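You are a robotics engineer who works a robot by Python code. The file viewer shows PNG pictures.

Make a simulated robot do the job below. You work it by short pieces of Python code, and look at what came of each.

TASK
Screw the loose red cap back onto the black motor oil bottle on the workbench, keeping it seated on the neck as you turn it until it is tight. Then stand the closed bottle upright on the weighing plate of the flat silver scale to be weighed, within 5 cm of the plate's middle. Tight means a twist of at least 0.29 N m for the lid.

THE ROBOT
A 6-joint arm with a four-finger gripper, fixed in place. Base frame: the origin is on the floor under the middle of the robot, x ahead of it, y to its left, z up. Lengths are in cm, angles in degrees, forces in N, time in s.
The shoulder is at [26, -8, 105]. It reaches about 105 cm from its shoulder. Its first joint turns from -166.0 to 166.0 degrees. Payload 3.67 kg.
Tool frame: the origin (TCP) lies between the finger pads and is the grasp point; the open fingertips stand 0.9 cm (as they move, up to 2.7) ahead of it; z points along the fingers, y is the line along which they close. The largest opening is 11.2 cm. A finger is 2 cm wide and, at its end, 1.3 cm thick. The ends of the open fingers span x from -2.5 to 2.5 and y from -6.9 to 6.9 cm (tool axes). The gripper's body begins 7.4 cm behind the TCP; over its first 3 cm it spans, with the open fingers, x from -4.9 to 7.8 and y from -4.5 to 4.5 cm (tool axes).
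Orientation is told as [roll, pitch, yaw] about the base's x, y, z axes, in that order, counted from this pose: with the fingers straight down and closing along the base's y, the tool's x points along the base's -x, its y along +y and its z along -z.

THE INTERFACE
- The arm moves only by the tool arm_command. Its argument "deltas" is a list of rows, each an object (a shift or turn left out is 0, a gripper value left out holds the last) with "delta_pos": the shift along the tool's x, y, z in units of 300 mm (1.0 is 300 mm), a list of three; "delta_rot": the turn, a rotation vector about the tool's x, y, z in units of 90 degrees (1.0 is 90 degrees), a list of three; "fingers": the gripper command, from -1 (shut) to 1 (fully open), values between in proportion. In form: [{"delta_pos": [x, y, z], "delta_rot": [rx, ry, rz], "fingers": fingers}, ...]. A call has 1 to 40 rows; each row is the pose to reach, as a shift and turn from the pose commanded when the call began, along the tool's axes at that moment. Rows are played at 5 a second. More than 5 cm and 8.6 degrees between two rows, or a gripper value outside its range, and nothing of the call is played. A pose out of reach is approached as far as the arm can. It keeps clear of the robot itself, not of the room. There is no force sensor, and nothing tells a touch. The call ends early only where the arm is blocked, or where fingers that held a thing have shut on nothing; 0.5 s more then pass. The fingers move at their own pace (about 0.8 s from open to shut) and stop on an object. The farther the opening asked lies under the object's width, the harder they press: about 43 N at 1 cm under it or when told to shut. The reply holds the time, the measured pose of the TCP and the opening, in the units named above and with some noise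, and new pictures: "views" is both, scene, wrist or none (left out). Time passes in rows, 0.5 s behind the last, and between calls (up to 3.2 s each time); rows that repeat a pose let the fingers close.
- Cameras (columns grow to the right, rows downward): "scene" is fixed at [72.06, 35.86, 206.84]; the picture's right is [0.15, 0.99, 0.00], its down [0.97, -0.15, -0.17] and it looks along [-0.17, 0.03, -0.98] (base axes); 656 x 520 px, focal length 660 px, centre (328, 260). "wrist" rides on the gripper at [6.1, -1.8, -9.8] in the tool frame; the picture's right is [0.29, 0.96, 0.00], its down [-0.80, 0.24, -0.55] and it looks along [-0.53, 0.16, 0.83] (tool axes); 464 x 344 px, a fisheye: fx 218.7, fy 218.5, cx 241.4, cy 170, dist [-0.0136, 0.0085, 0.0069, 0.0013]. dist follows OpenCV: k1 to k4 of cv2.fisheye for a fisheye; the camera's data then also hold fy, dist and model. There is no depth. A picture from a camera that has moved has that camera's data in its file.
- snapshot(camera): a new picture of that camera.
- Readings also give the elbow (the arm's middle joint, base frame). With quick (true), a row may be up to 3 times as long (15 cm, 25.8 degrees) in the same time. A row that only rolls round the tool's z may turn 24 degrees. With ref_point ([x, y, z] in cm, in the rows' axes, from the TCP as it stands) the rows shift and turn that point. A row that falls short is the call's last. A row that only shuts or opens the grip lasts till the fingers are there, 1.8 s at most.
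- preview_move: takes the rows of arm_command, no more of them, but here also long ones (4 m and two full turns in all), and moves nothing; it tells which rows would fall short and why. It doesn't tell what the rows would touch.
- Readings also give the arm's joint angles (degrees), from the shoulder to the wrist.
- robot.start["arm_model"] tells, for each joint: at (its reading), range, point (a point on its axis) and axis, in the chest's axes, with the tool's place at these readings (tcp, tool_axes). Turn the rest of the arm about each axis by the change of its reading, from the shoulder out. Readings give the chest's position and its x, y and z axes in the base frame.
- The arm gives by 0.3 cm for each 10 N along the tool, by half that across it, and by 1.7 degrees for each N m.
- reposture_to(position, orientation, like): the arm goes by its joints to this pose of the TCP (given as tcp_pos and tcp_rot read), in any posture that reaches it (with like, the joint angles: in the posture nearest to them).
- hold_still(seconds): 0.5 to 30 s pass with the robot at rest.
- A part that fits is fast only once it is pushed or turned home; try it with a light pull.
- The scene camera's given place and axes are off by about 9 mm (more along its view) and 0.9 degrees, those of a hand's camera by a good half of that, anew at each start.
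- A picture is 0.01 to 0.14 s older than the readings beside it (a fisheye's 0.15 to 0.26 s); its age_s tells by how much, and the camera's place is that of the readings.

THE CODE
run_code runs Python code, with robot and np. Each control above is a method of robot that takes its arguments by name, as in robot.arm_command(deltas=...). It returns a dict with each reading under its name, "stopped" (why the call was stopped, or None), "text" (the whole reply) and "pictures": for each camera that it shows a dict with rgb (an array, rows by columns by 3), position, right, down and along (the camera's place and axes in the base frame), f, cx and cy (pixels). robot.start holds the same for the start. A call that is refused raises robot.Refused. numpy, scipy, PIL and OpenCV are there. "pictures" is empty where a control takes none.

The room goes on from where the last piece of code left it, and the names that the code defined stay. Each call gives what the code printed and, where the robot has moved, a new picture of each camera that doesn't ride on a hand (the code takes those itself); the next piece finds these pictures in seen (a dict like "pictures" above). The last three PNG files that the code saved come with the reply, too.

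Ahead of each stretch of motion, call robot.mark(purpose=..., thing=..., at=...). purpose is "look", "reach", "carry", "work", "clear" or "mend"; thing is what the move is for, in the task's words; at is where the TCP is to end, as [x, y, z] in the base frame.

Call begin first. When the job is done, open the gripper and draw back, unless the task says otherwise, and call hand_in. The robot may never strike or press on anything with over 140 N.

Request:
begin()

```text
The code runs in /workdir/runs/start0.
clock: 0.0
tcp_pos: [59.13, -12.67, 135.24]
tcp_rot: [0.0, 0.1, 0.0]
opening: 11.19
joint angles: [-3.8, -10.0, 0.0, 88.2, 0.0, 101.8, 3.8]
elbow: [22.55, -8.18, 147.61]
chest position: [26.08, -0.04, 104.8]
chest axes: [[1.0, -0.0002, -0.0012], [0.0002, 1.0, 0.0004], [0.0012, -0.0004, 1.0]]
at 0 s; pictures: scene
```

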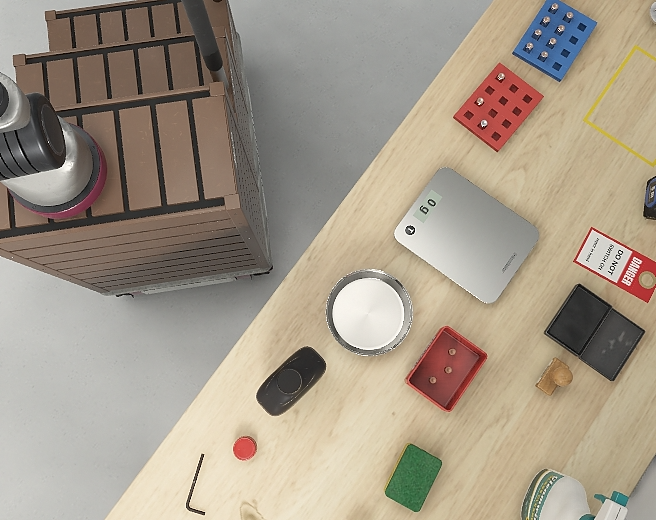

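```python
import numpy as np, cv2
from PIL import Image
print(robot.start.keys())
print(robot.start['text'])
print(robot.start['arm_model'])
s=robot.snapshot(camera='scene'); w=robot.snapshot(camera='wrist')
S0=s['pictures']['scene']; W0=w['pictures']['wrist']
for P in (S0,W0): print({k:v for k,v in P.items() if k!='rgb'})
Image.fromarray(S0['rgb']).resize((1312,1040),Image.LANCZOS).save('s.png')
Image.fromarray(W0['rgb']).resize((928,688),Image.LANCZOS).save('w.png')
Image.fromarray(S0['rgb'][320:480,200:360]).resize((960,960),Image.BICUBIC).save('c.png')
```

```text
dict_keys(['stopped', 'text', 'clock', 'tcp_pos', 'tcp_rot', 'opening', 'joint angles', 'elbow', 'chest position', 'chest axes', 'pictures', 'arm_model'])
clock: 0.0
tcp_pos: [59.13, -12.67, 135.24]
tcp_rot: [0.0, 0.1, 0.0]
opening: 11.19
joint angles: [-3.8, -10.0, 0.0, 88.2, 0.0, 101.8, 3.8]
elbow: [22.55, -8.18, 147.61]
chest position: [26.08, -0.04, 104.8]
chest axes: [[1.0, -0.0002, -0.0012], [0.0002, 1.0, 0.0004], [0.0012, -0.0004, 1.0]]
{'at': [-3.84, -10.02, 0.0, 88.22, 0.01, 101.78, 3.83], 'range': [[-164.0, 164.0], [-84.0, 118.0], [0.0, 0.0], [2.0, 147.0], [-164.0, 164.0], [-115.0, 115.0], [-172.0, 172.0]], 'point': [[-0.11, -7.96, -14.89], [-0.13, -7.96, 0.11], [-2.35, -8.1, 12.64], [-3.61, -8.17, 42.56], [7.32, -7.43, 48.95], [32.75, -12.64, 54.21], [32.76, -12.64, 47.21]], 'axis': [[0.0012, -0.0004, -1.0], [-0.0669, 0.9978, -0.0005], [0.0, 0.0, 0.0], [-0.0669, 0.9978, -0.0005], [0.9764, 0.0656, 0.2057], [-0.0669, 0.9978, -0.0003], [0.0016, -0.0002, -1.0]], 'slides': [False, False, False, False, False, False, False], 'tcp': [32.79, -12.64, 30.56], 'tool_axes': [[-1.0, -0.0001, -0.0016], [-0.0001, 1.0, -0.0002], [0.0016, -0.0002, -1.0]]}
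{'position': array([ 72.06,  35.86, 206.84]), 'right': array([0.153 , 0.9882, 0.    ]), 'down': array([ 0.9731, -0.1506, -0.1745]), 'along': array([-0.1725,  0.0267, -0.9847]), 'f': 659.9, 'cx': 328.0, 'cy': 260.0, 'age_s': 0.03}
{'position': array([ 52.95, -14.67, 145.02]), 'right': array([-0.288 ,  0.9576,  0.0026]), 'down': array([0.7978, 0.2384, 0.5538]), 'along': array([ 0.5297,  0.1615, -0.8327]), 'f': 218.7, 'cx': 241.4, 'cy': 170.0, 'fy': 218.5, 'dist': array([-0.0136,  0.0085,  0.0069,  0.0013]), 'model': 'fisheye', 'age_s': 0.187}
at 0 s; pictures: s.png, w.png, c.png
```

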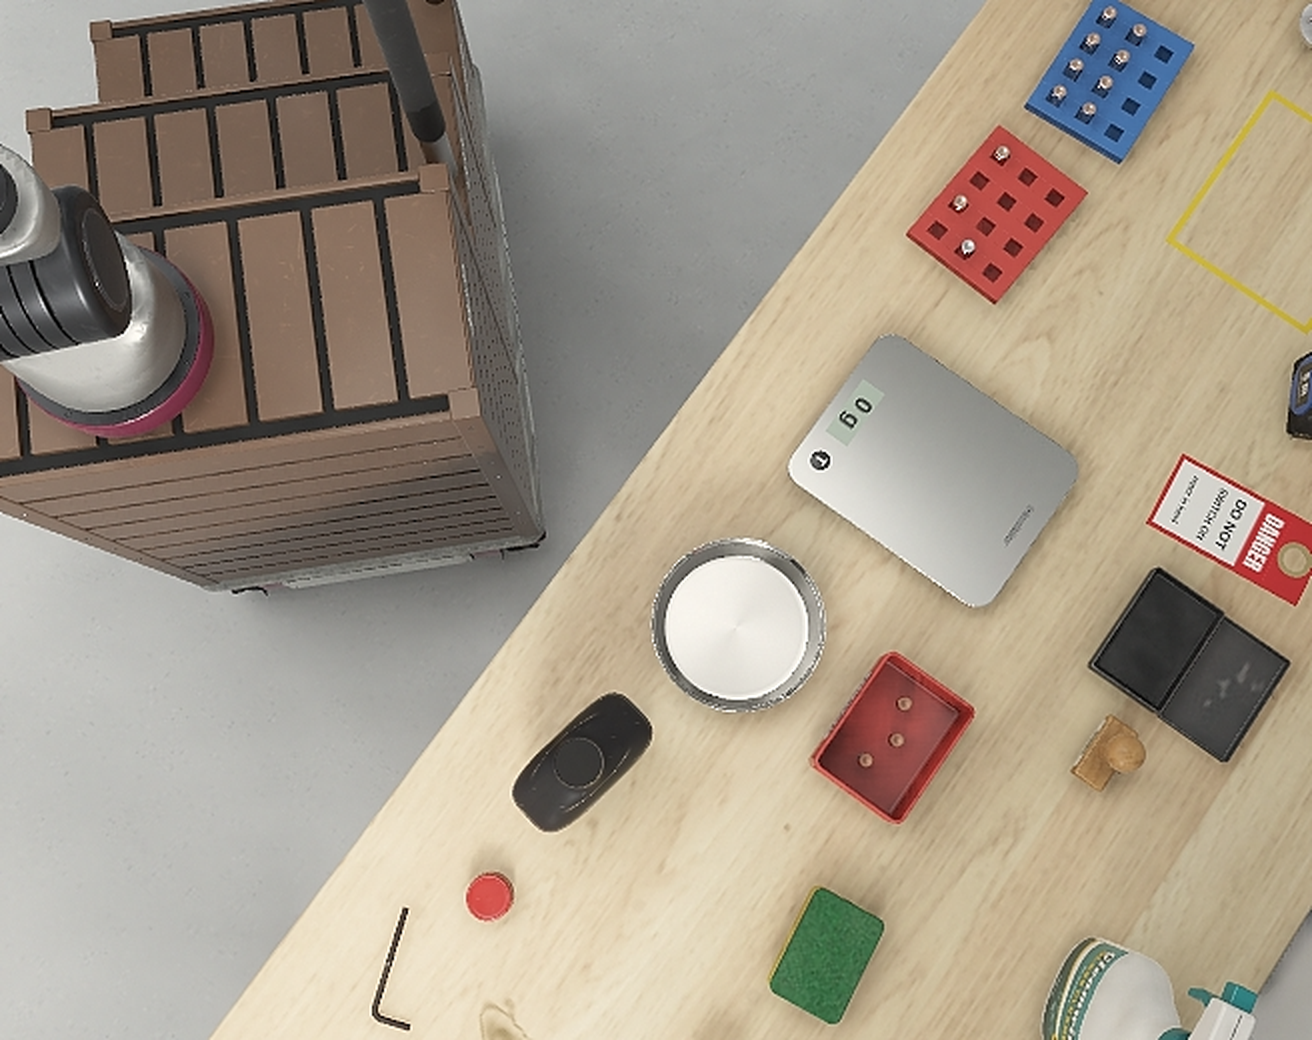

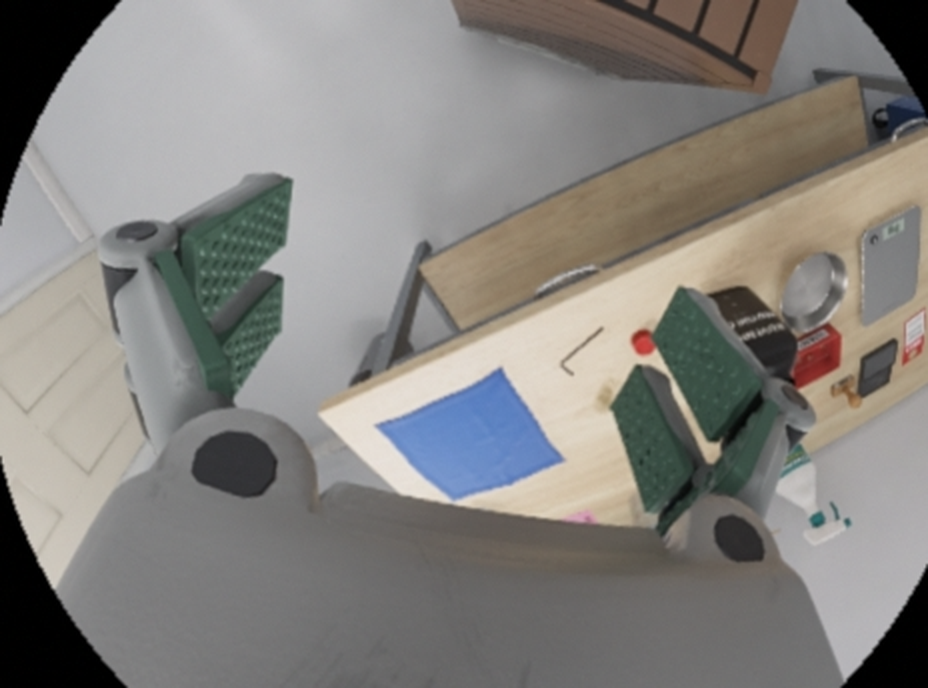

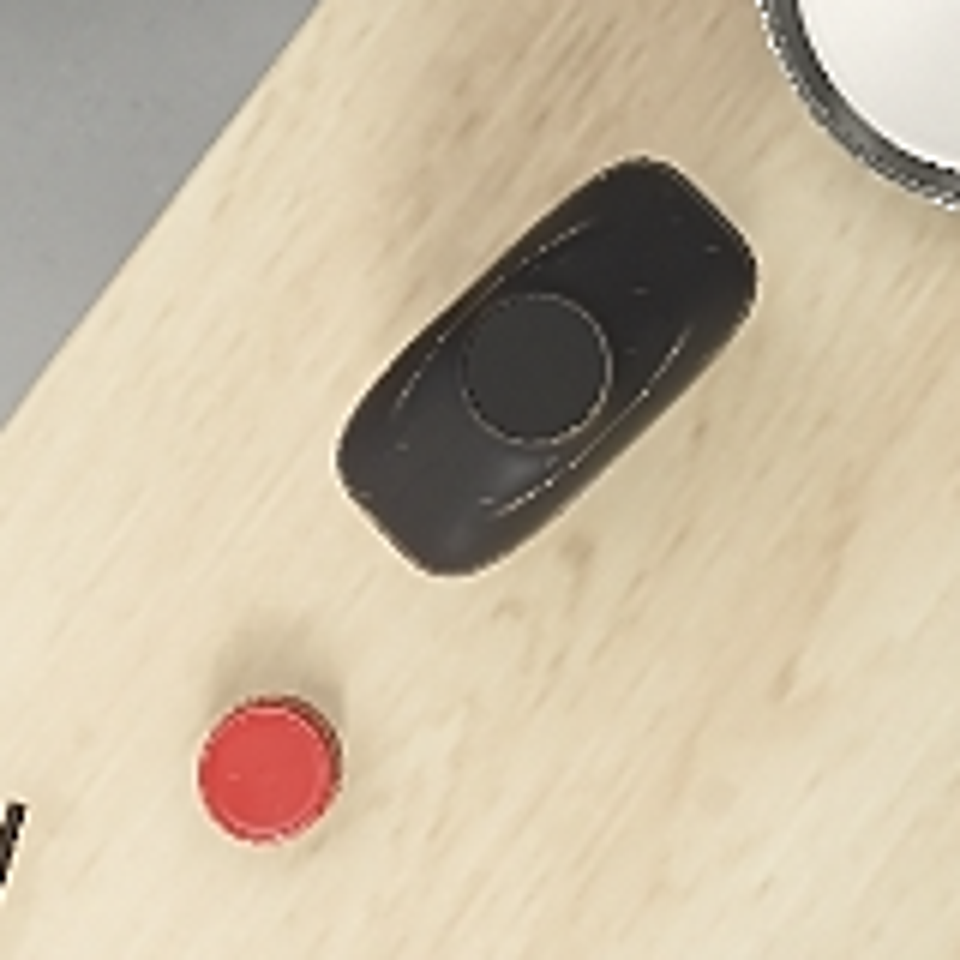

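```python
from scipy.spatial.transform import Rotation as Rot
from scipy.optimize import least_squares
def ray(P,u,v):
    if P.get('model')=='fisheye':
        K=np.array([[P['f'],0,P['cx']],[0,P['fy'],P['cy']],[0,0,1.]])
        x=(u-P['cx'])/P['f']; y=(v-P['cy'])/P['fy']; td=np.hypot(x,y); th=td; k=P['dist']
        for i in range(20):
            th=td/(1+k[0]*th**2+k[1]*th**4+k[2]*th**6+k[3]*th**8)
        d=np.array([x/max(td,1e-9)*np.sin(th),y/max(td,1e-9)*np.sin(th),np.cos(th)])
    else:
        d=np.array([(u-P['cx'])/P['f'],(v-P['cy'])/P['f'],1.])
    d=d[0]*np.array(P['right'])+d[1]*np.array(P['down'])+d[2]*np.array(P['along'])
    return np.array(P['position'],float),d/np.linalg.norm(d)
def proj(P,X):
    X=np.atleast_2d(X)-np.array(P['position'])
    c=np.stack([X@P['right'],X@P['down'],X@P['along']],1)
    if P.get('model')=='fisheye':
        r=np.hypot(c[:,0],c[:,1]); th=np.arctan2(r,c[:,2]); k=P['dist']
        td=th*(1+k[0]*th**2+k[1]*th**4+k[2]*th**6+k[3]*th**8)
        return np.stack([P['cx']+P['f']*td*c[:,0]/r,P['cy']+P['fy']*td*c[:,1]/r],1)
    return np.stack([P['cx']+P['f']*c[:,0]/c[:,2],P['cy']+P['f']*c[:,1]/c[:,2]],1)
def tri(*rays):
    A=np.zeros((3,3));b=np.zeros(3)
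    for o,d in rays:
        M=np.eye(3)-np.outer(d,d);A+=M;b+=M@o
    X=np.linalg.solve(A,b)
    return X,[np.linalg.norm(np.cross(X-o,d)) for o,d in rays]
def onz(P,u,v,z):
    o,d=ray(P,u,v); return o+d*(z-o[2])/d[2]
def crop(P,x0,y0,x1,y1,sc,name,gamma=1.0):
    im=P['rgb'][y0:y1,x0:x1]
    im=(255*(im/255.)**gamma).astype(np.uint8)
    Image.fromarray(im).resize(((x1-x0)*sc,(y1-y0)*sc),Image.BICUBIC).save(name)
np.set_printoptions(precision=2,suppress=True)
pairs={'cap':((244.5,448),(321,170.5)),'hexcorner':((188,507),(280.5,181)),'hexend':((202.5,454),(301,163.5)),'T':((410,230),(437,119.5)),'pan':((368,313),(407,146))}
for k,(a,b) in pairs.items():
    print(k,tri(ray(S0,*a),ray(W0,*b)))
crop(W0,270,90,464,240,6,'w.png')
```

```text
cap (array([81.32, 20.12, 89.98]), [np.float64(0.4418261670474724), np.float64(0.4418261670474936)])
hexcorner (array([89.55,  9.3 , 88.94]), [np.float64(0.48480679480267297), np.float64(0.4848067948026319)])
hexend (array([81.24, 12.81, 89.36]), [np.float64(0.47102754792690366), np.float64(0.47102754792691887)])
T (array([48.07, 54.4 , 91.47]), [np.float64(0.6247642217705333), np.float64(0.6247642217705298)])
pan (array([61.76, 44.47, 93.42]), [np.float64(0.6511062614518074), np.float64(0.6511062614518083)])
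at 0 s; pictures: w.png
```

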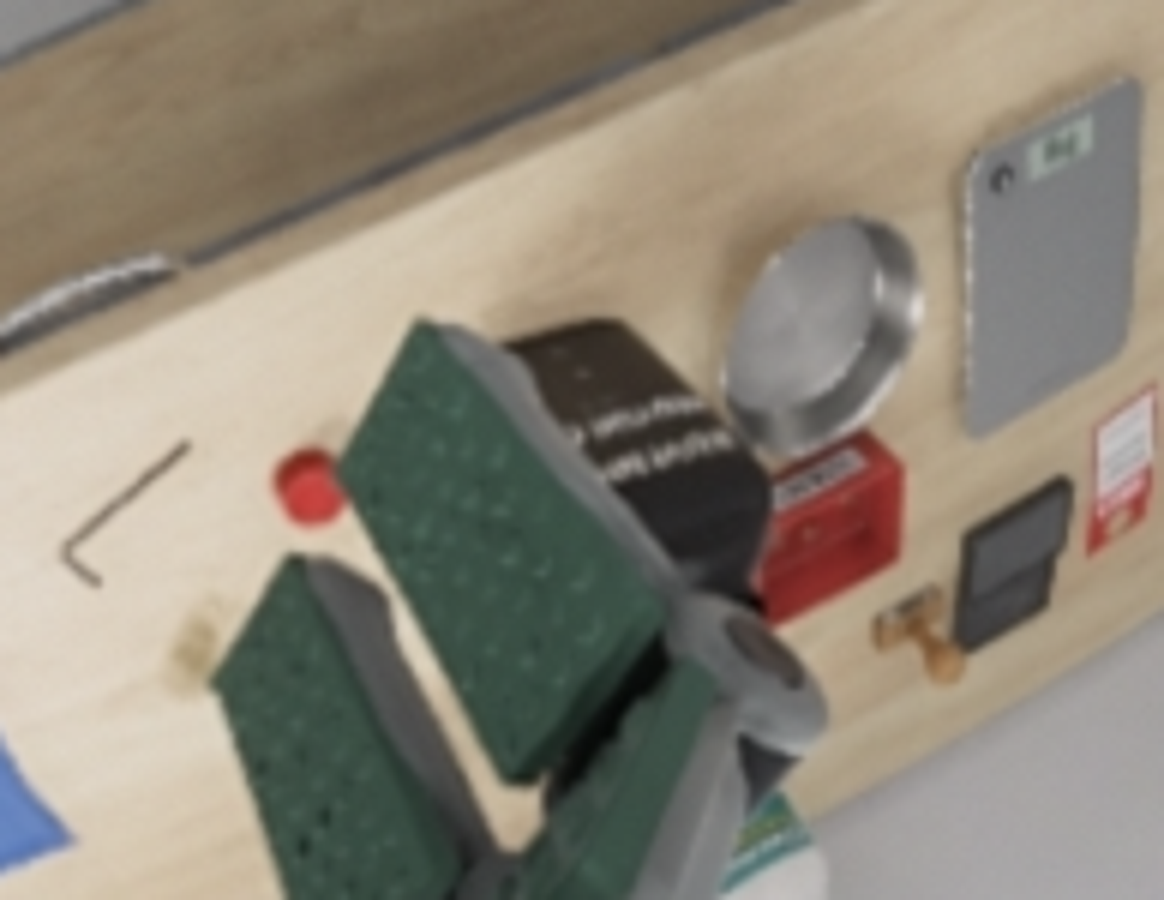

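```python
for i in range(4):
    r=robot.snapshot(camera='wrist'); print(r.get('tcp_pos'),r.get('tcp_rot'),r['pictures']['wrist']['position'],r.get('clock'))
print(r['text'])
for z in (105,110,115): print('neck',onz(S0,289,381,z))
print('cap',onz(S0,244,448,90.5))
print('scale',[onz(S0,*p,91) for p in [(444,164),(542,232),(490,307),(391,236)]])
R0=np.diag([-1.,1,-1])
def Rof(rpy): return Rot.from_euler('xyz',rpy,degrees=True).as_matrix()@R0
def Ry(y): return Rof([0,0,y])
cmd={'p':np.array([59.13,-12.67,135.24]),'R':Rof([0,0.0,0])}
def rows_of(poses):
    rows=[]
    for p,R,f in poses:
        row={'delta_pos':(cmd['R'].T@(np.array(p)-cmd['p'])/30).tolist(),'delta_rot':(Rot.from_matrix(cmd['R'].T@R).as_rotvec(degrees=True)/90).tolist()}
        if f is not None: row['fingers']=float(f)
        rows.append(row)
    return rows
Rt=Rof(robot.start['tcp_rot']); 
camT=Rt.T@(W0['position']-np.array(robot.start['tcp_pos'])); camR=Rt.T@np.stack([W0['right'],W0['down'],W0['along']],1)
print(camT,camR)
def wcam(p,R):
    P=dict(W0); C=R@camR; P.update(position=np.array(p)+R@camT,right=C[:,0],down=C[:,1],along=C[:,2]); return P
neck=onz(S0,289,381,112); cap=np.array([81.3,20.1,90.3])
im=cv2.resize(W0['rgb'],None,fx=2,fy=2)
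for i,(p,y) in enumerate([((70,6,131),60),((77,16,125),110),((80,19,117),140),((81.3,20,102),195)]):
    P=wcam(p,Ry(y)); uv=proj(P,[neck,cap,neck-[0,0,23]]); print(uv.round().tolist())
    for q,c in zip(uv,[(0,0,255),(255,0,0),(0,255,255)]):
        cv2.circle(im,tuple(int(a) for a in q*2),5,c,-1); cv2.putText(im,str(i),tuple(int(a)+6 for a in q*2),0,0.7,c,2)
Image.fromarray(im).save('w.png')
```

```text
None None [ 52.95 -14.67 145.02] None
None None [ 52.95 -14.67 145.02] None
None None [ 52.95 -14.67 145.02] None
None None [ 52.95 -14.67 145.02] None
taken
neck [ 71.75  29.92 105.  ]
neck [ 71.76  30.21 110.  ]
neck [ 71.78  30.5  115.  ]
cap [81.65 19.89 90.5 ]
scale [array([37.38, 62.71, 91.  ]), array([52.6 , 77.77, 91.  ]), array([64.44, 65.9 , 91.  ]), array([49.17, 50.84, 91.  ])]
[ 6.2  -2.   -9.77] [[ 0.29 -0.8  -0.53]
 [ 0.96  0.24  0.16]
 [-0.   -0.56  0.83]]
[[262.0, 220.0], [211.0, 134.0], [255.0, 158.0]]
[[211.0, 205.0], [212.0, 77.0], [223.0, 136.0]]
[[177.0, 236.0], [232.0, 76.0], [205.0, 141.0]]
[[-9.0, 312.0], [241.0, 105.0], [130.0, 129.0]]
at 0 s; pictures: w.png
```

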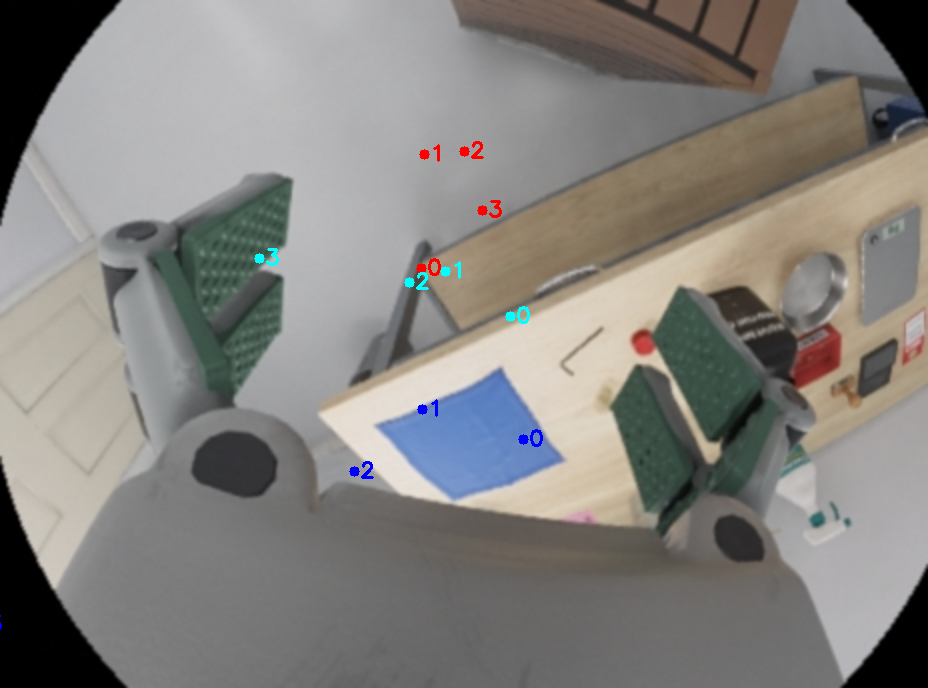

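```python
cmd['yaw']=0.0
def ease(n,a=0.25):
    t=np.linspace(0,1,2001); v=np.minimum(1,np.minimum(t,1-t)/a+1e-6); s=np.cumsum(v); s=(s-s[0])/(s[-1]-s[0])
    return np.interp(np.arange(1,n+1)/n,t,s)
def line(p,yaw,f=None,vmax=3.5,wmax=8.4,a=0.2,nmin=2):
    p=np.array(p,float); p0=cmd['p']; y0=cmd['yaw']; n=nmin
    while True:
        s=ease(n,a); ds=np.diff(np.r_[0,s]).max()
        if ds*np.linalg.norm(p-p0)<=vmax and ds*abs(yaw-y0)<=wmax: break
        n+=1
    return [(p0+(p-p0)*k,y0+(yaw-y0)*k,f) for k in s]
log=[]
def preview(path): return robot.preview_move(deltas=rows_of([(p,Ry(y),f) for p,y,f in path]))['text']
def go(path,views='both',**kw):
    r=robot.arm_command(deltas=rows_of([(p,Ry(y),f) for p,y,f in path]),views=views,**kw)
    print(r['text'])
    if r['stopped'] is None:
        cmd.update(p=np.array(path[-1][0],float),R=Ry(path[-1][1]),yaw=path[-1][1])
    else: print('STOPPED',r['stopped'])
    r['cmd']=dict(cmd); log.append(r); print('cmd',cmd['p'],cmd['yaw'])
    return r
path=line((77,16,125),115,1.0); print(len(path))
pv=preview(path+[(np.array([81.3,20,103]),195,None),(np.array([81.3,20,91.5]),195,None),(np.array([81.3,20,120]),200,None),(np.array([72,30,115]),210,None)])
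print(pv)
```

```text
18
would fall short: row 19, 20, 21, 22 (row 19: joint 6 at its end (1 is at the shoulder); short by 2.1 cm and 26.0 degrees; another posture of the arm reaches the last pose)
at 0 s; pictures: scene
```

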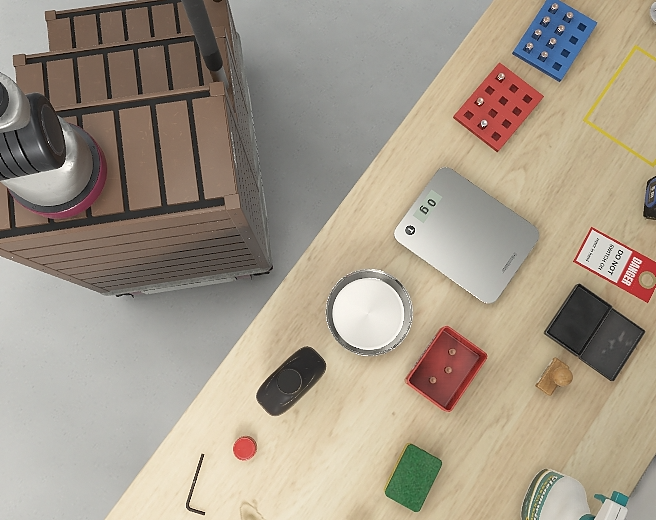

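```python
def rows_y(path):
    rows=[]
    for p,y,f in path:
        row={'delta_pos':(cmd['R'].T@(np.array(p)-cmd['p'])/30).tolist(),'delta_rot':[0,0,float(-(y-cmd['yaw'])/90)]}
        if f is not None: row['fingers']=float(f)
        rows.append(row)
    return rows
def preview(path): return robot.preview_move(deltas=rows_y(path))['text']
def go(path,views='both',**kw):
    r=robot.arm_command(deltas=rows_y(path),views=views,**kw)
    print(r['text'])
    if r['stopped'] is None:
        cmd.update(p=np.array(path[-1][0],float),R=Ry(path[-1][1]),yaw=path[-1][1])
    else: print('STOPPED',r['stopped'])
    r['cmd']=dict(cmd); log.append(r); print('cmd',cmd['p'],cmd['yaw'])
    return r
print(preview(path+[(np.array([81.3,20,103]),195,None),(np.array([81.3,20,91.5]),195,None),(np.array([81.3,20,120]),200,None),(np.array([72,30,115]),210,None),(np.array([72,30,115]),50,None),(np.array([72,30,115]),-120,None)]))
AM=robot.start['arm_model']; CH=np.array(robot.start['chest position']); CA=np.array(robot.start['chest axes'])
def fk(q):
    R=np.eye(3); t=np.zeros(3); pts=[]
    for i in range(7):
        a=np.array(AM['axis'][i]); p=np.array(AM['point'][i]); pts.append(CH+CA.T@(R@p+t))
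        if np.linalg.norm(a)<0.5: continue
        Ri=Rot.from_rotvec(a/np.linalg.norm(a)*np.radians(q[i]-AM['at'][i])).as_matrix()
        t=t+R@(p-Ri@p); R=R@Ri
    return CH+CA.T@(R@np.array(AM['tcp'])+t), CA.T@R@np.array(AM['tool_axes']).T, pts
def ik(p,y,q0):
    def f(x):
        q=np.r_[x[:2],0,x[2:]]; a,b,_=fk(q); return np.r_[a-p,Rot.from_matrix(b@Ry(y).T).as_rotvec()*30]
    x=least_squares(f,np.delete(q0,2)).x; return np.r_[x[:2],0,x[2:]]
for p,y in [((81.3,20,91.5),195),((72,30,113),210),((51,64,115),0)]:
    q=ik(np.array(p),y,np.array([-40,30,0,70,0,80,40-y])); print(q,np.array(fk(q)[2])[3:].round(1).tolist())
```

```text
every row is in reach
[ -33.23   38.86    0.     89.62    0.     51.53 -161.79] [[50.8, 8.3, 135.4], [60.8, 14.8, 131.1], [81.3, 20.0, 115.2], [81.3, 20.0, 108.2]]
[ -46.18   25.4     0.     78.04    0.     76.57 -163.84] [[41.1, 7.7, 141.5], [49.8, 16.8, 142.6], [72.0, 30.0, 136.7], [72.0, 30.0, 129.7]]
[-76.24  60.37   0.    11.52  -0.32 105.71  76.12] [[35.2, 29.7, 122.4], [37.6, 39.6, 129.9], [50.1, 61.6, 137.9], [50.2, 61.8, 130.9]]
at 0 s; pictures: scene
```

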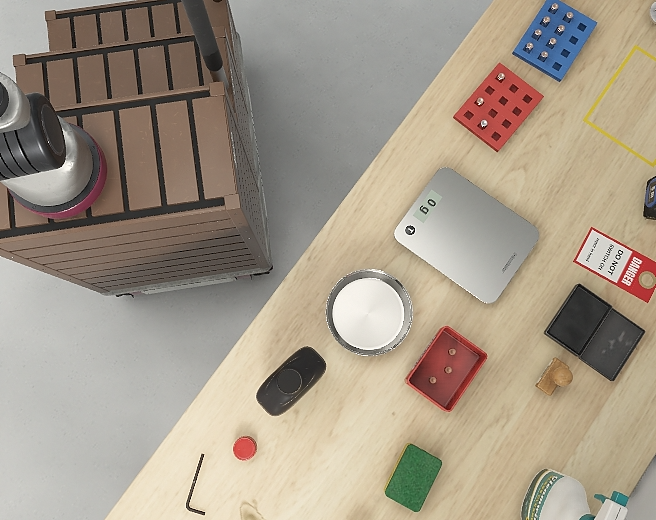

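```python
robot.mark(purpose='reach',thing='red cap',at=[81.3,20.0,91.5])
r1=go(path)
W1=r1['pictures']['wrist']; S1=r1['pictures']['scene']
Image.fromarray(W1['rgb']).resize((1392,1032),Image.BICUBIC).save('w.png')
print({k:v for k,v in W1.items() if k!='rgb'})
```

```text
clock: 4.5
tcp_pos: [76.88, 16.03, 125.21]
tcp_rot: [0.0, -0.2, 114.9]
opening: 11.19
joint angles: [-32.3, 20.0, 0.0, 67.6, 0.2, 92.3, -82.6]
elbow: [41.5, 1.87, 143.47]
joints allow a turn about the tool's z of: [250.0, -90.0]
chest position: [26.16, 0.14, 104.9]
chest axes: [[1.0, 0.0001, -0.0015], [-0.0001, 1.0, -0.0003], [0.0015, 0.0003, 1.0]]
cmd [ 77.  16. 125.] 115.0
{'position': array([ 81.11,  11.25, 135.03]), 'right': array([-0.75, -0.67, -0.  ]), 'down': array([-0.55,  0.62,  0.56]), 'along': array([-0.37,  0.42, -0.83]), 'f': 218.7, 'cx': 241.4, 'cy': 170.0, 'fy': 218.5, 'dist': array([-0.01,  0.01,  0.01,  0.  ]), 'model': 'fisheye', 'age_s': 0.216}
at 5 s; pictures: scene, w.png
```

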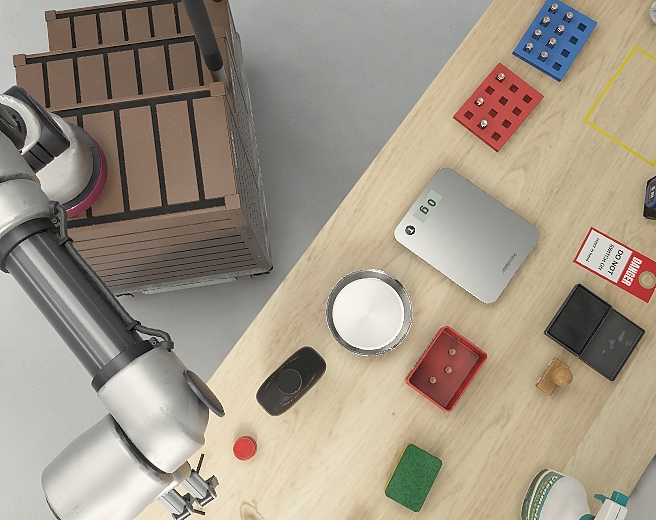

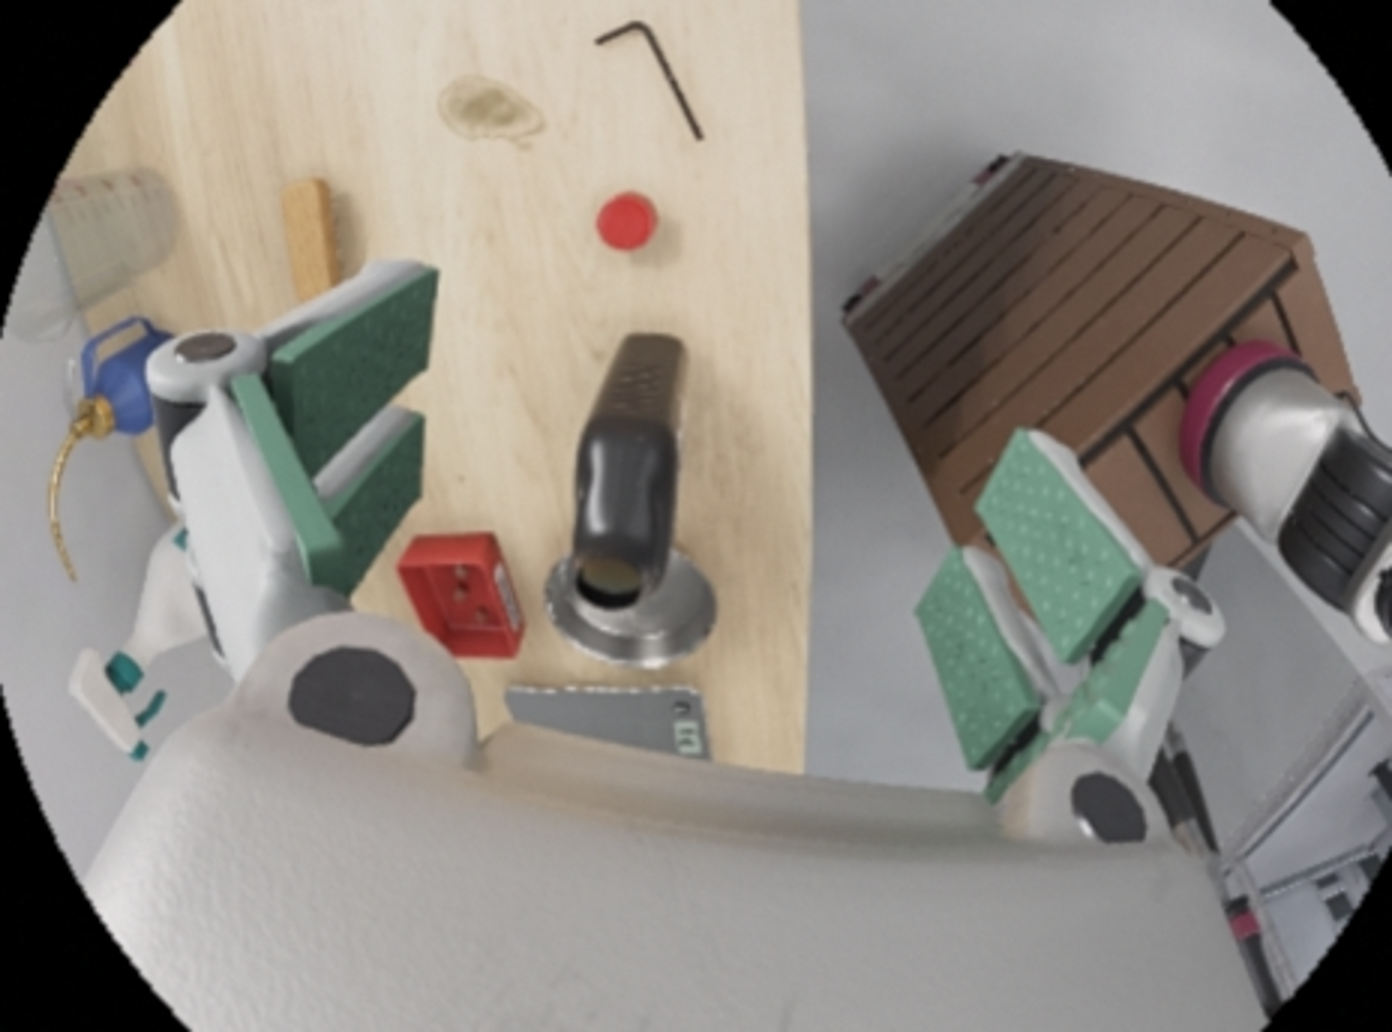

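```python
def avg(cam,n=6):
    ps=[robot.snapshot(camera=cam)['pictures'][cam] for i in range(n)]
    P=dict(ps[-1]); P['rgb']=np.mean([p['rgb'] for p in ps],0).round().astype(np.uint8); 
    print(cam,np.std([p['position'] for p in ps],0),np.std([p['rgb'] for p in ps],0).mean(),P['position'])
    return P
W1b=avg('wrist'); S1b=avg('scene')
pairs={'cap':((244.3,448),(208.5,74)),'hexcorner':((188,507),(213,7.5)),'hexend':((202.5,454),(233,45.5)),'hexshort':((204.5,513),(198.5,13.5)),'T':((410,230),(227,236)),'neck':((289,381),(202.5,194))}
for k,(a,b) in pairs.items():
    print(k,tri(ray(S0,*a),ray(W1b,*b)))
print('W0-W1')
for k,a,b in [('cap',(321.5,171.5),(208.5,74)),('hexc',(280.5,181),(213,7.5)),('hexend',(301,163.5),(233,45.5)),('T',(436.5,119.5),(227,236))]:
    print(k,tri(ray(W0,*a),ray(W1b,*b)))
az=np.radians(32.3); e1=np.array([np.cos(az),np.sin(az),0]); e2=np.array([-np.sin(az),np.cos(az),0])
for u,v in [(223,414),(186,372),(204,442),(168,472),(42,478),(100,395),(170,345)]:
    X=onz(S1b,u,v,149)-np.array([77,16,0]); print(u,v,X@e1,X@e2)
crop(W1b,160,100,260,230,8,'w.png',0.6); crop(W1b,185,50,235,100,16,'c.png'); crop(S1b,0,300,260,520,4,'s.png')
```

```text
wrist [0. 0. 0.] 5.951911874631378 [ 81.11  11.25 135.03]
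scene [0. 0. 0.] 0.6624258790505163 [ 72.06  35.86 206.84]
cap (array([81.55, 20.24, 92.62]), [np.float64(0.07111592037294821), np.float64(0.07111592037298184)])
hexcorner (array([89.53,  9.67, 91.98]), [np.float64(0.04726053322154719), np.float64(0.047260533221528164)])
hexend (array([81.6 , 13.01, 91.45]), [np.float64(0.13945317834662288), np.float64(0.13945317834662177)])
hexshort (array([90.91, 12.24, 91.9 ]), [np.float64(0.05398795649312307), np.float64(0.05398795649315785)])
T (array([48.87, 54.21, 92.21]), [np.float64(0.011658623789915666), np.float64(0.011658623789937728)])
neck (array([ 71.78,  30.27, 111.02]), [np.float64(0.00956208720133253), np.float64(0.009562087201332333)])
W0-W1
cap (array([81.61, 21.04, 89.27]), [np.float64(0.08391008933625764), np.float64(0.08391008933626065)])
hexc (array([90.11,  9.77, 87.86]), [np.float64(0.3778399521510093), np.float64(0.3778399521510297)])
hexend (array([81.59, 13.39, 88.17]), [np.float64(0.2889447609031326), np.float64(0.28894476090312826)])
T (array([47.41, 56.16, 90.17]), [np.float64(0.08226994148053055), np.float64(0.08226994148050568)])
223 414 2.8849392989996314 10.615554204723535
186 372 -1.9488851530139824 10.459009105418957
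204 442 3.613697368488112 7.925669097437125
168 472 3.5169852242848503 4.093422037755184
42 478 -3.069160245104675 -4.193618955540995
100 395 -5.289004167107939 3.6672004892298133
170 345 -4.6672342434022775 10.867107129592908
at 5 s; pictures: w.png, c.png, s.png
```

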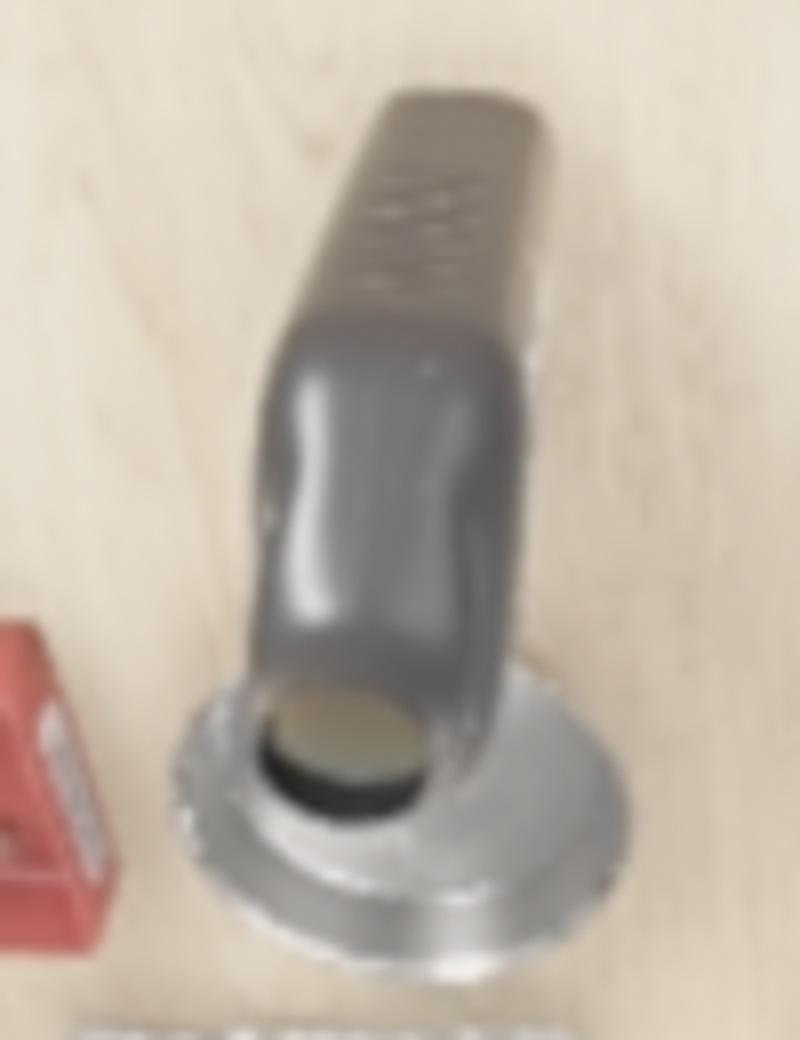

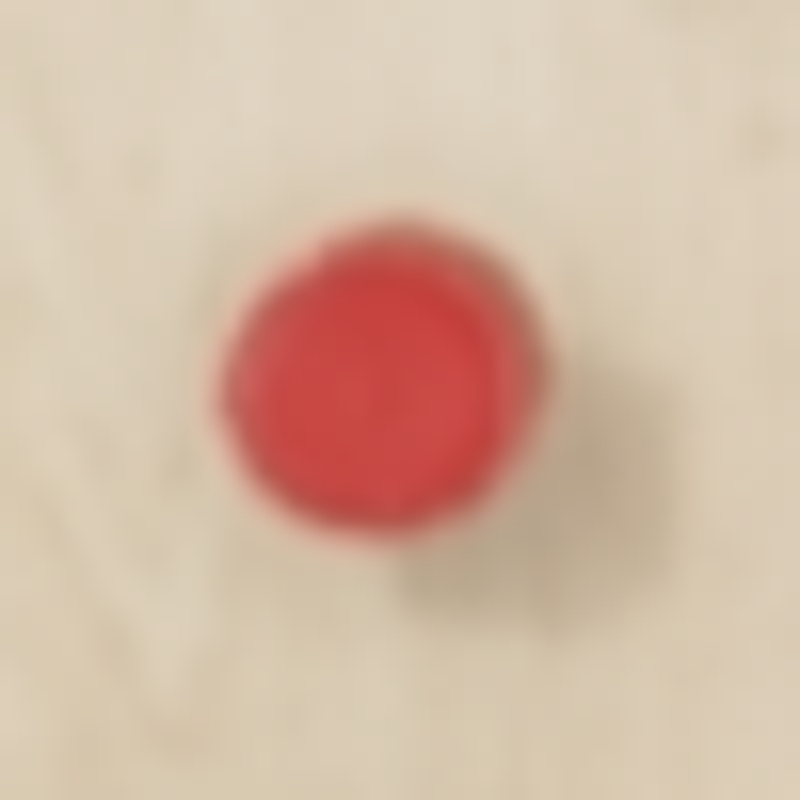

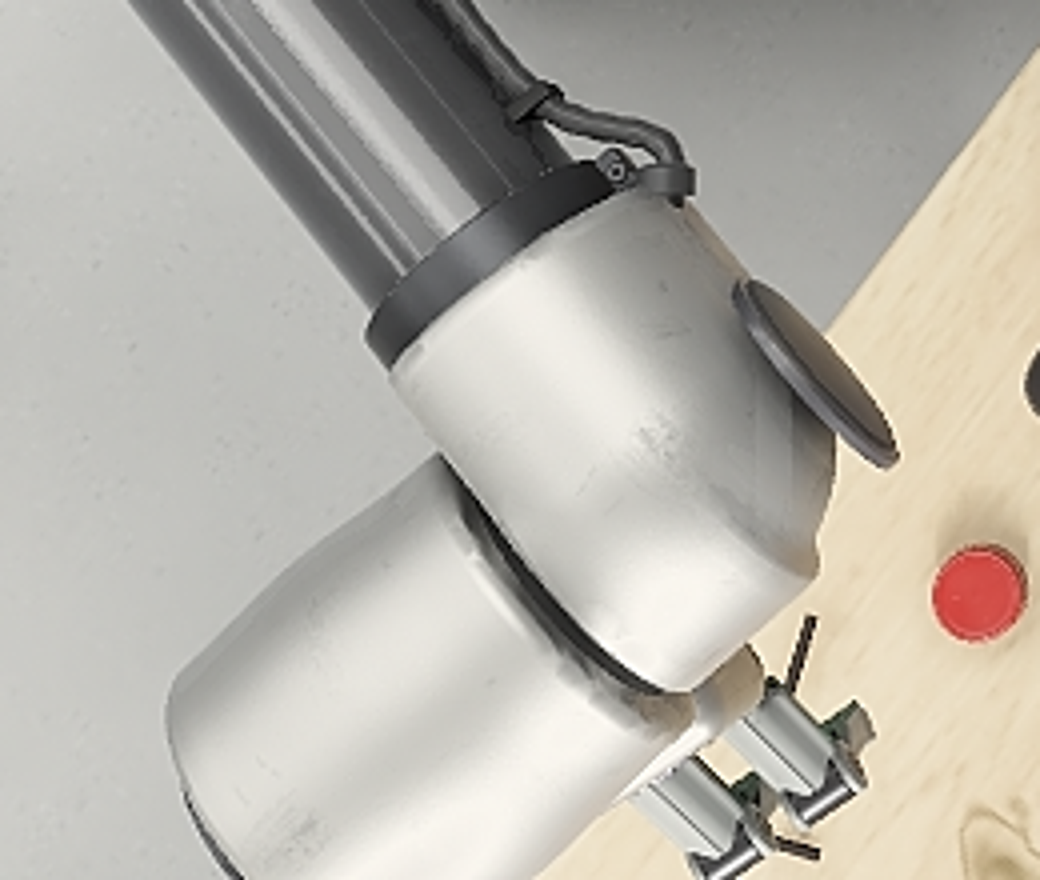

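```python
ps=[robot.snapshot(camera='wrist')['pictures']['wrist'] for i in range(5)]
for p in ps+[W1]:
    a=p['rgb'].astype(float); m=np.clip((a[55:95,190:230,0]-a[55:95,190:230,1])-40,0,60); yy,xx=np.mgrid[55:95,190:230]
    print(p['age_s'],a.mean(),(m*xx).sum()/m.sum(),(m*yy).sum()/m.sum())
PT=dict(W0); PT.update(position=np.array([6.1,-1.8,-9.8]),right=camR[:,0],down=camR[:,1],along=camR[:,2])
tips=np.array([[x,y,0.9] for y in(-5.6,5.6) for x in (2.5,0.5,-0.5,-2.5)])
print(proj(PT,tips))
def gridcrop(P,x0,y0,x1,y1,sc,name,gamma=1.0,pts=None,step=10,curves=None):
    im=P['rgb'][y0:y1,x0:x1]; im=(255*(im/255.)**gamma).astype(np.uint8)
    im=cv2.resize(im,None,fx=sc,fy=sc,interpolation=cv2.INTER_CUBIC)
    T=lambda u,v:(int(round((u-x0+.5)*sc-.5)),int(round((v-y0+.5)*sc-.5)))
    if step:
      for u in range((x0//step+1)*step,x1,step):
        cv2.putText(im,str(u),(T(u,0)[0]-12,12),0,0.4,(0,0,255),1)
        for v in range((y0//step+1)*step,y1,step): cv2.drawMarker(im,T(u,v),(0,0,255),0,5,1)
      for v in range((y0//step+1)*step,y1,step): cv2.putText(im,str(v),(0,T(0,v)[1]+4),0,0.4,(0,0,255),1)
    if pts is not None:
        for u,v in pts: cv2.circle(im,T(u,v),3,(255,0,255),-1)
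    for c,col in (curves or []):
        for u,v in c: cv2.circle(im,T(u,v),1,col,-1)
    Image.fromarray(im).save(name)
gridcrop(W1b,75,75,165,205,9,'a.png',0.8,proj(PT,tips)); gridcrop(W1b,295,135,395,265,9,'b.png',1,proj(PT,tips))
```

```text
0.216 153.55620781542368 208.31909212283045 73.6349915829802
0.216 152.4111722300187 208.30870097325018 73.63628416574393
0.216 142.42386519313018 208.30435305435304 73.65668590668591
0.216 146.70294540229884 208.3124145718191 73.64378677126048
0.216 144.87284482758622 208.3109515260323 73.64679832435667
0.216 139.4852249565624 208.31095857125501 73.64736969991496
[[151.04  93.56]
 [147.02 127.38]
 [145.72 142.72]
 [144.19 170.1 ]
 [342.55 148.07]
 [327.64 174.52]
 [320.46 186.56]
 [306.94 208.21]]
at 5 s; pictures: a.png, b.png
```

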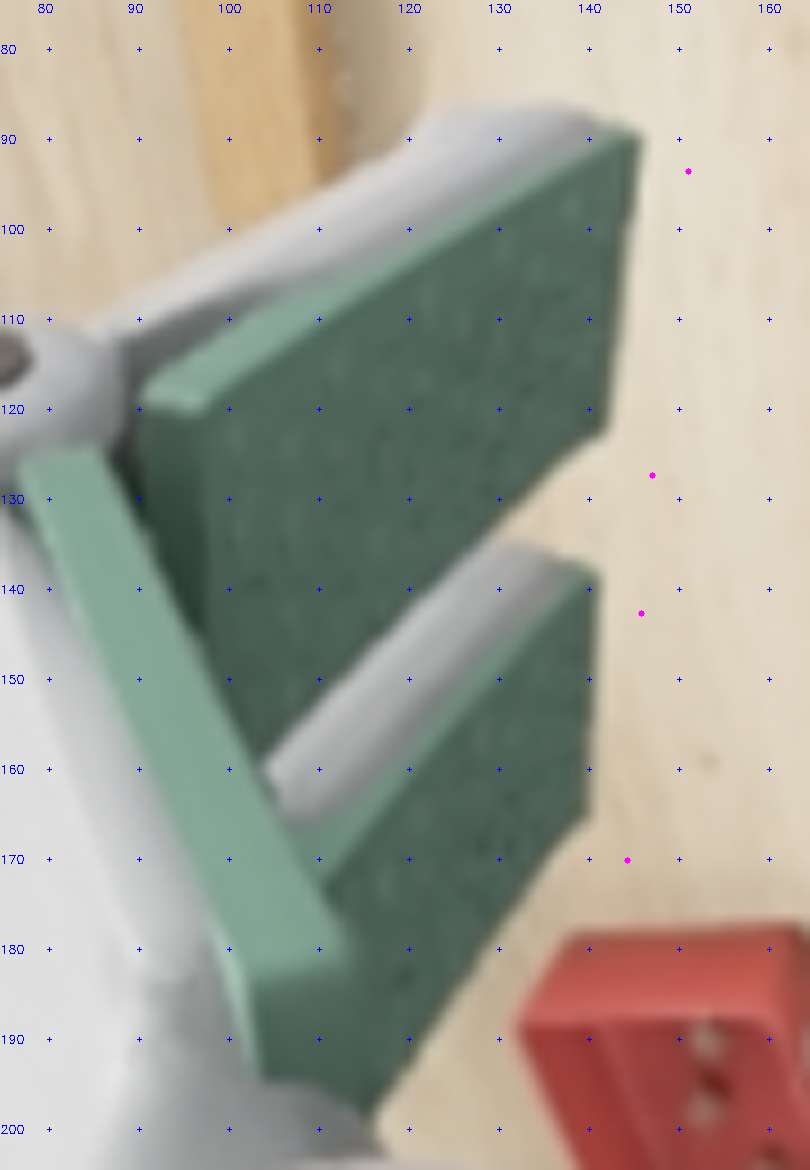

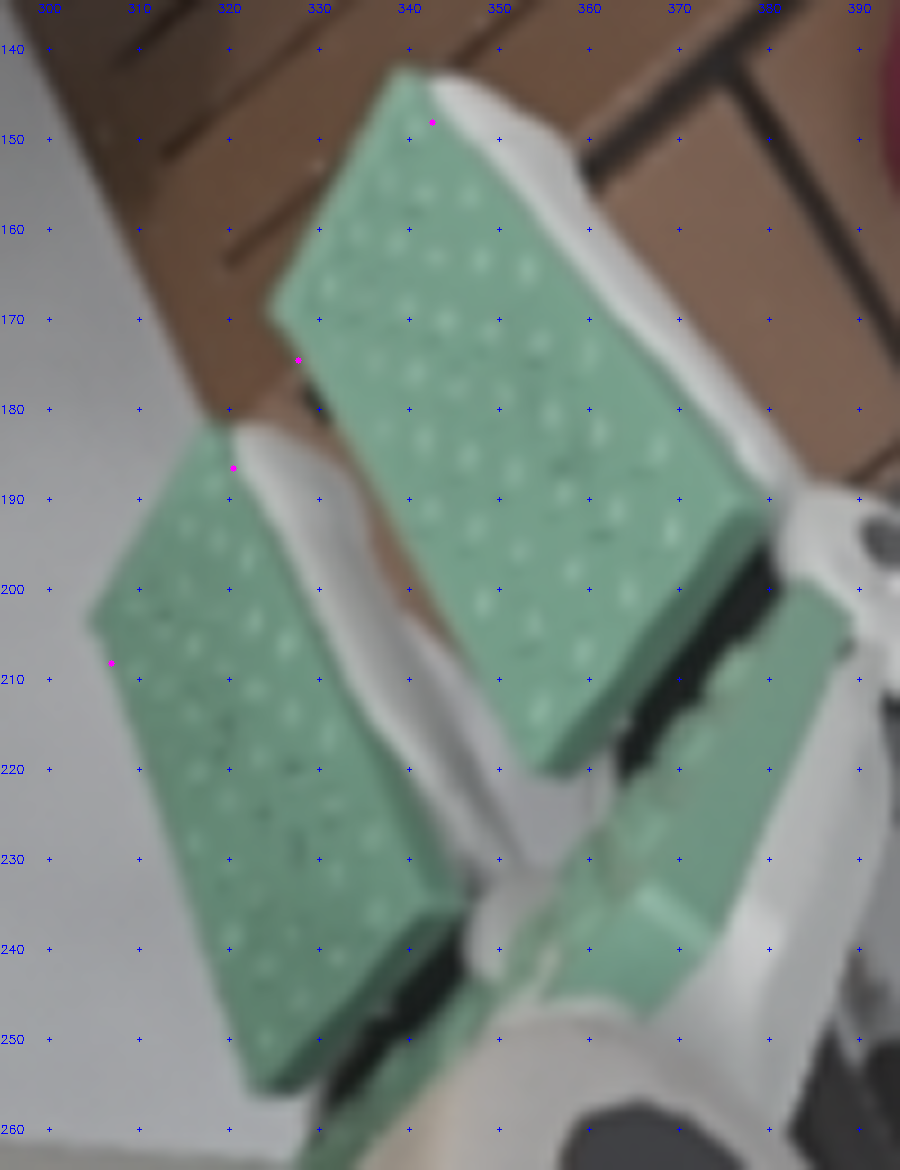

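```python
def ortho(M):
    U,_,V=np.linalg.svd(M); return U@V
def axes(P): return ortho(np.stack([P['right'],P['down'],P['along']],1))
print(np.round(Rof(r1['tcp_rot']).T@axes(W1),4).tolist(), Rof(r1['tcp_rot']).T@(W1['position']-r1['tcp_pos']))
print(np.round(Ry(115).T@axes(W1),4).tolist(), Ry(115).T@(W1['position']-cmd['p']))
print(np.round(Ry(0).T@axes(W0),4).tolist())
camR=ortho(Ry(0).T@axes(W0)+Ry(115).T@axes(W1)); camT=np.array([6.1,-1.8,-9.8])
PT=dict(W0); PT.update(position=camT,right=camR[:,0],down=camR[:,1],along=camR[:,2])
def corr(P,c,e=None):
    A=axes(P); Q=dict(P); pos=P['position']+A@c[:3]; A=A@Rot.from_rotvec(c[3:6],degrees=True).as_matrix()
    if e is not None: pos=pos+e[:3]; A=Rot.from_rotvec(e[3:],degrees=True).as_matrix()@A
    Q.update(position=pos,right=A[:,0],down=A[:,1],along=A[:,2]); return Q
tipuv=np.array([(146,89.5),(142,122.3),(141.3,138),(140,164.7),(338.3,141.8),(324,169),(317.5,181.3),(304,203.5)])
baseuv=np.array([(97,120.5),(375.5,190.5),(353.5,220.3),(342.3,235),(322.3,255.7)])
def finger_res(c,g):
    xo,xi,yt,zt,yb,zb=g; Q=corr(PT,c)
    t=np.array([[x,y,zt] for y in(-yt,yt) for x in (xo,xi,-xi,-xo)])
    b=np.array([[xo,-yb,zb]]+[[x,yb,zb] for x in (xo,xi,-xi,-xo)])
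    return np.r_[(proj(Q,t)-tipuv).ravel()/0.5,(proj(Q,b)-baseuv).ravel()/0.7,(g-np.array([2.5,.5,5.6,.9,5.6,-3]))/np.array([.05,.05,.04,.08,.15,2])]
sw=np.array([.3,.3,.4,.35,.35,.35]); ss=np.array([.55,.55,1.0,.6,.6,.6])
o=least_squares(lambda x:np.r_[finger_res(x[:6],x[6:]),x[:6]/sw],np.r_[np.zeros(6),2.5,.5,5.6,.9,5.6,-3])
print(o.x,o.fun, corr(PT,o.x)['position'])
gridcrop(W1b,130,0,280,100,8,'a.png'); gridcrop(S0,170,420,290,520,8,'b.png'); gridcrop(W0,265,145,345,215,10,'c.png')
```

```text
[[0.2892, -0.7955, -0.5325], [0.9573, 0.2407, 0.1604], [0.0006, -0.5561, 0.8311]] [ 6.08 -1.82 -9.84]
[[0.2876, -0.7939, -0.5357], [0.9578, 0.2393, 0.1594], [0.0016, -0.5589, 0.8292]] [  6.04  -1.72 -10.03]
[[0.288, -0.7978, -0.5297], [0.9576, 0.2384, 0.1615], [-0.0026, -0.5538, 0.8327]]
[ 0.27  0.27  0.07 -0.14  0.07  0.39  2.46  0.51  5.6   0.91  5.75 -3.55] [-0.32 -0.24  0.65  0.11 -0.21  0.07  0.13  0.66  0.33  1.25  0.47 -0.5
 -0.81 -0.03  0.33 -1.09 -0.05 -0.68  0.58 -0.3  -0.78  0.87 -0.68 -0.77
  0.26  0.85 -0.85  0.16  0.02  0.12  1.   -0.27  0.91  0.9   0.18 -0.4
  0.21  1.12] [ 5.92 -1.46 -9.89]
at 5 s; pictures: a.png, b.png, c.png
```

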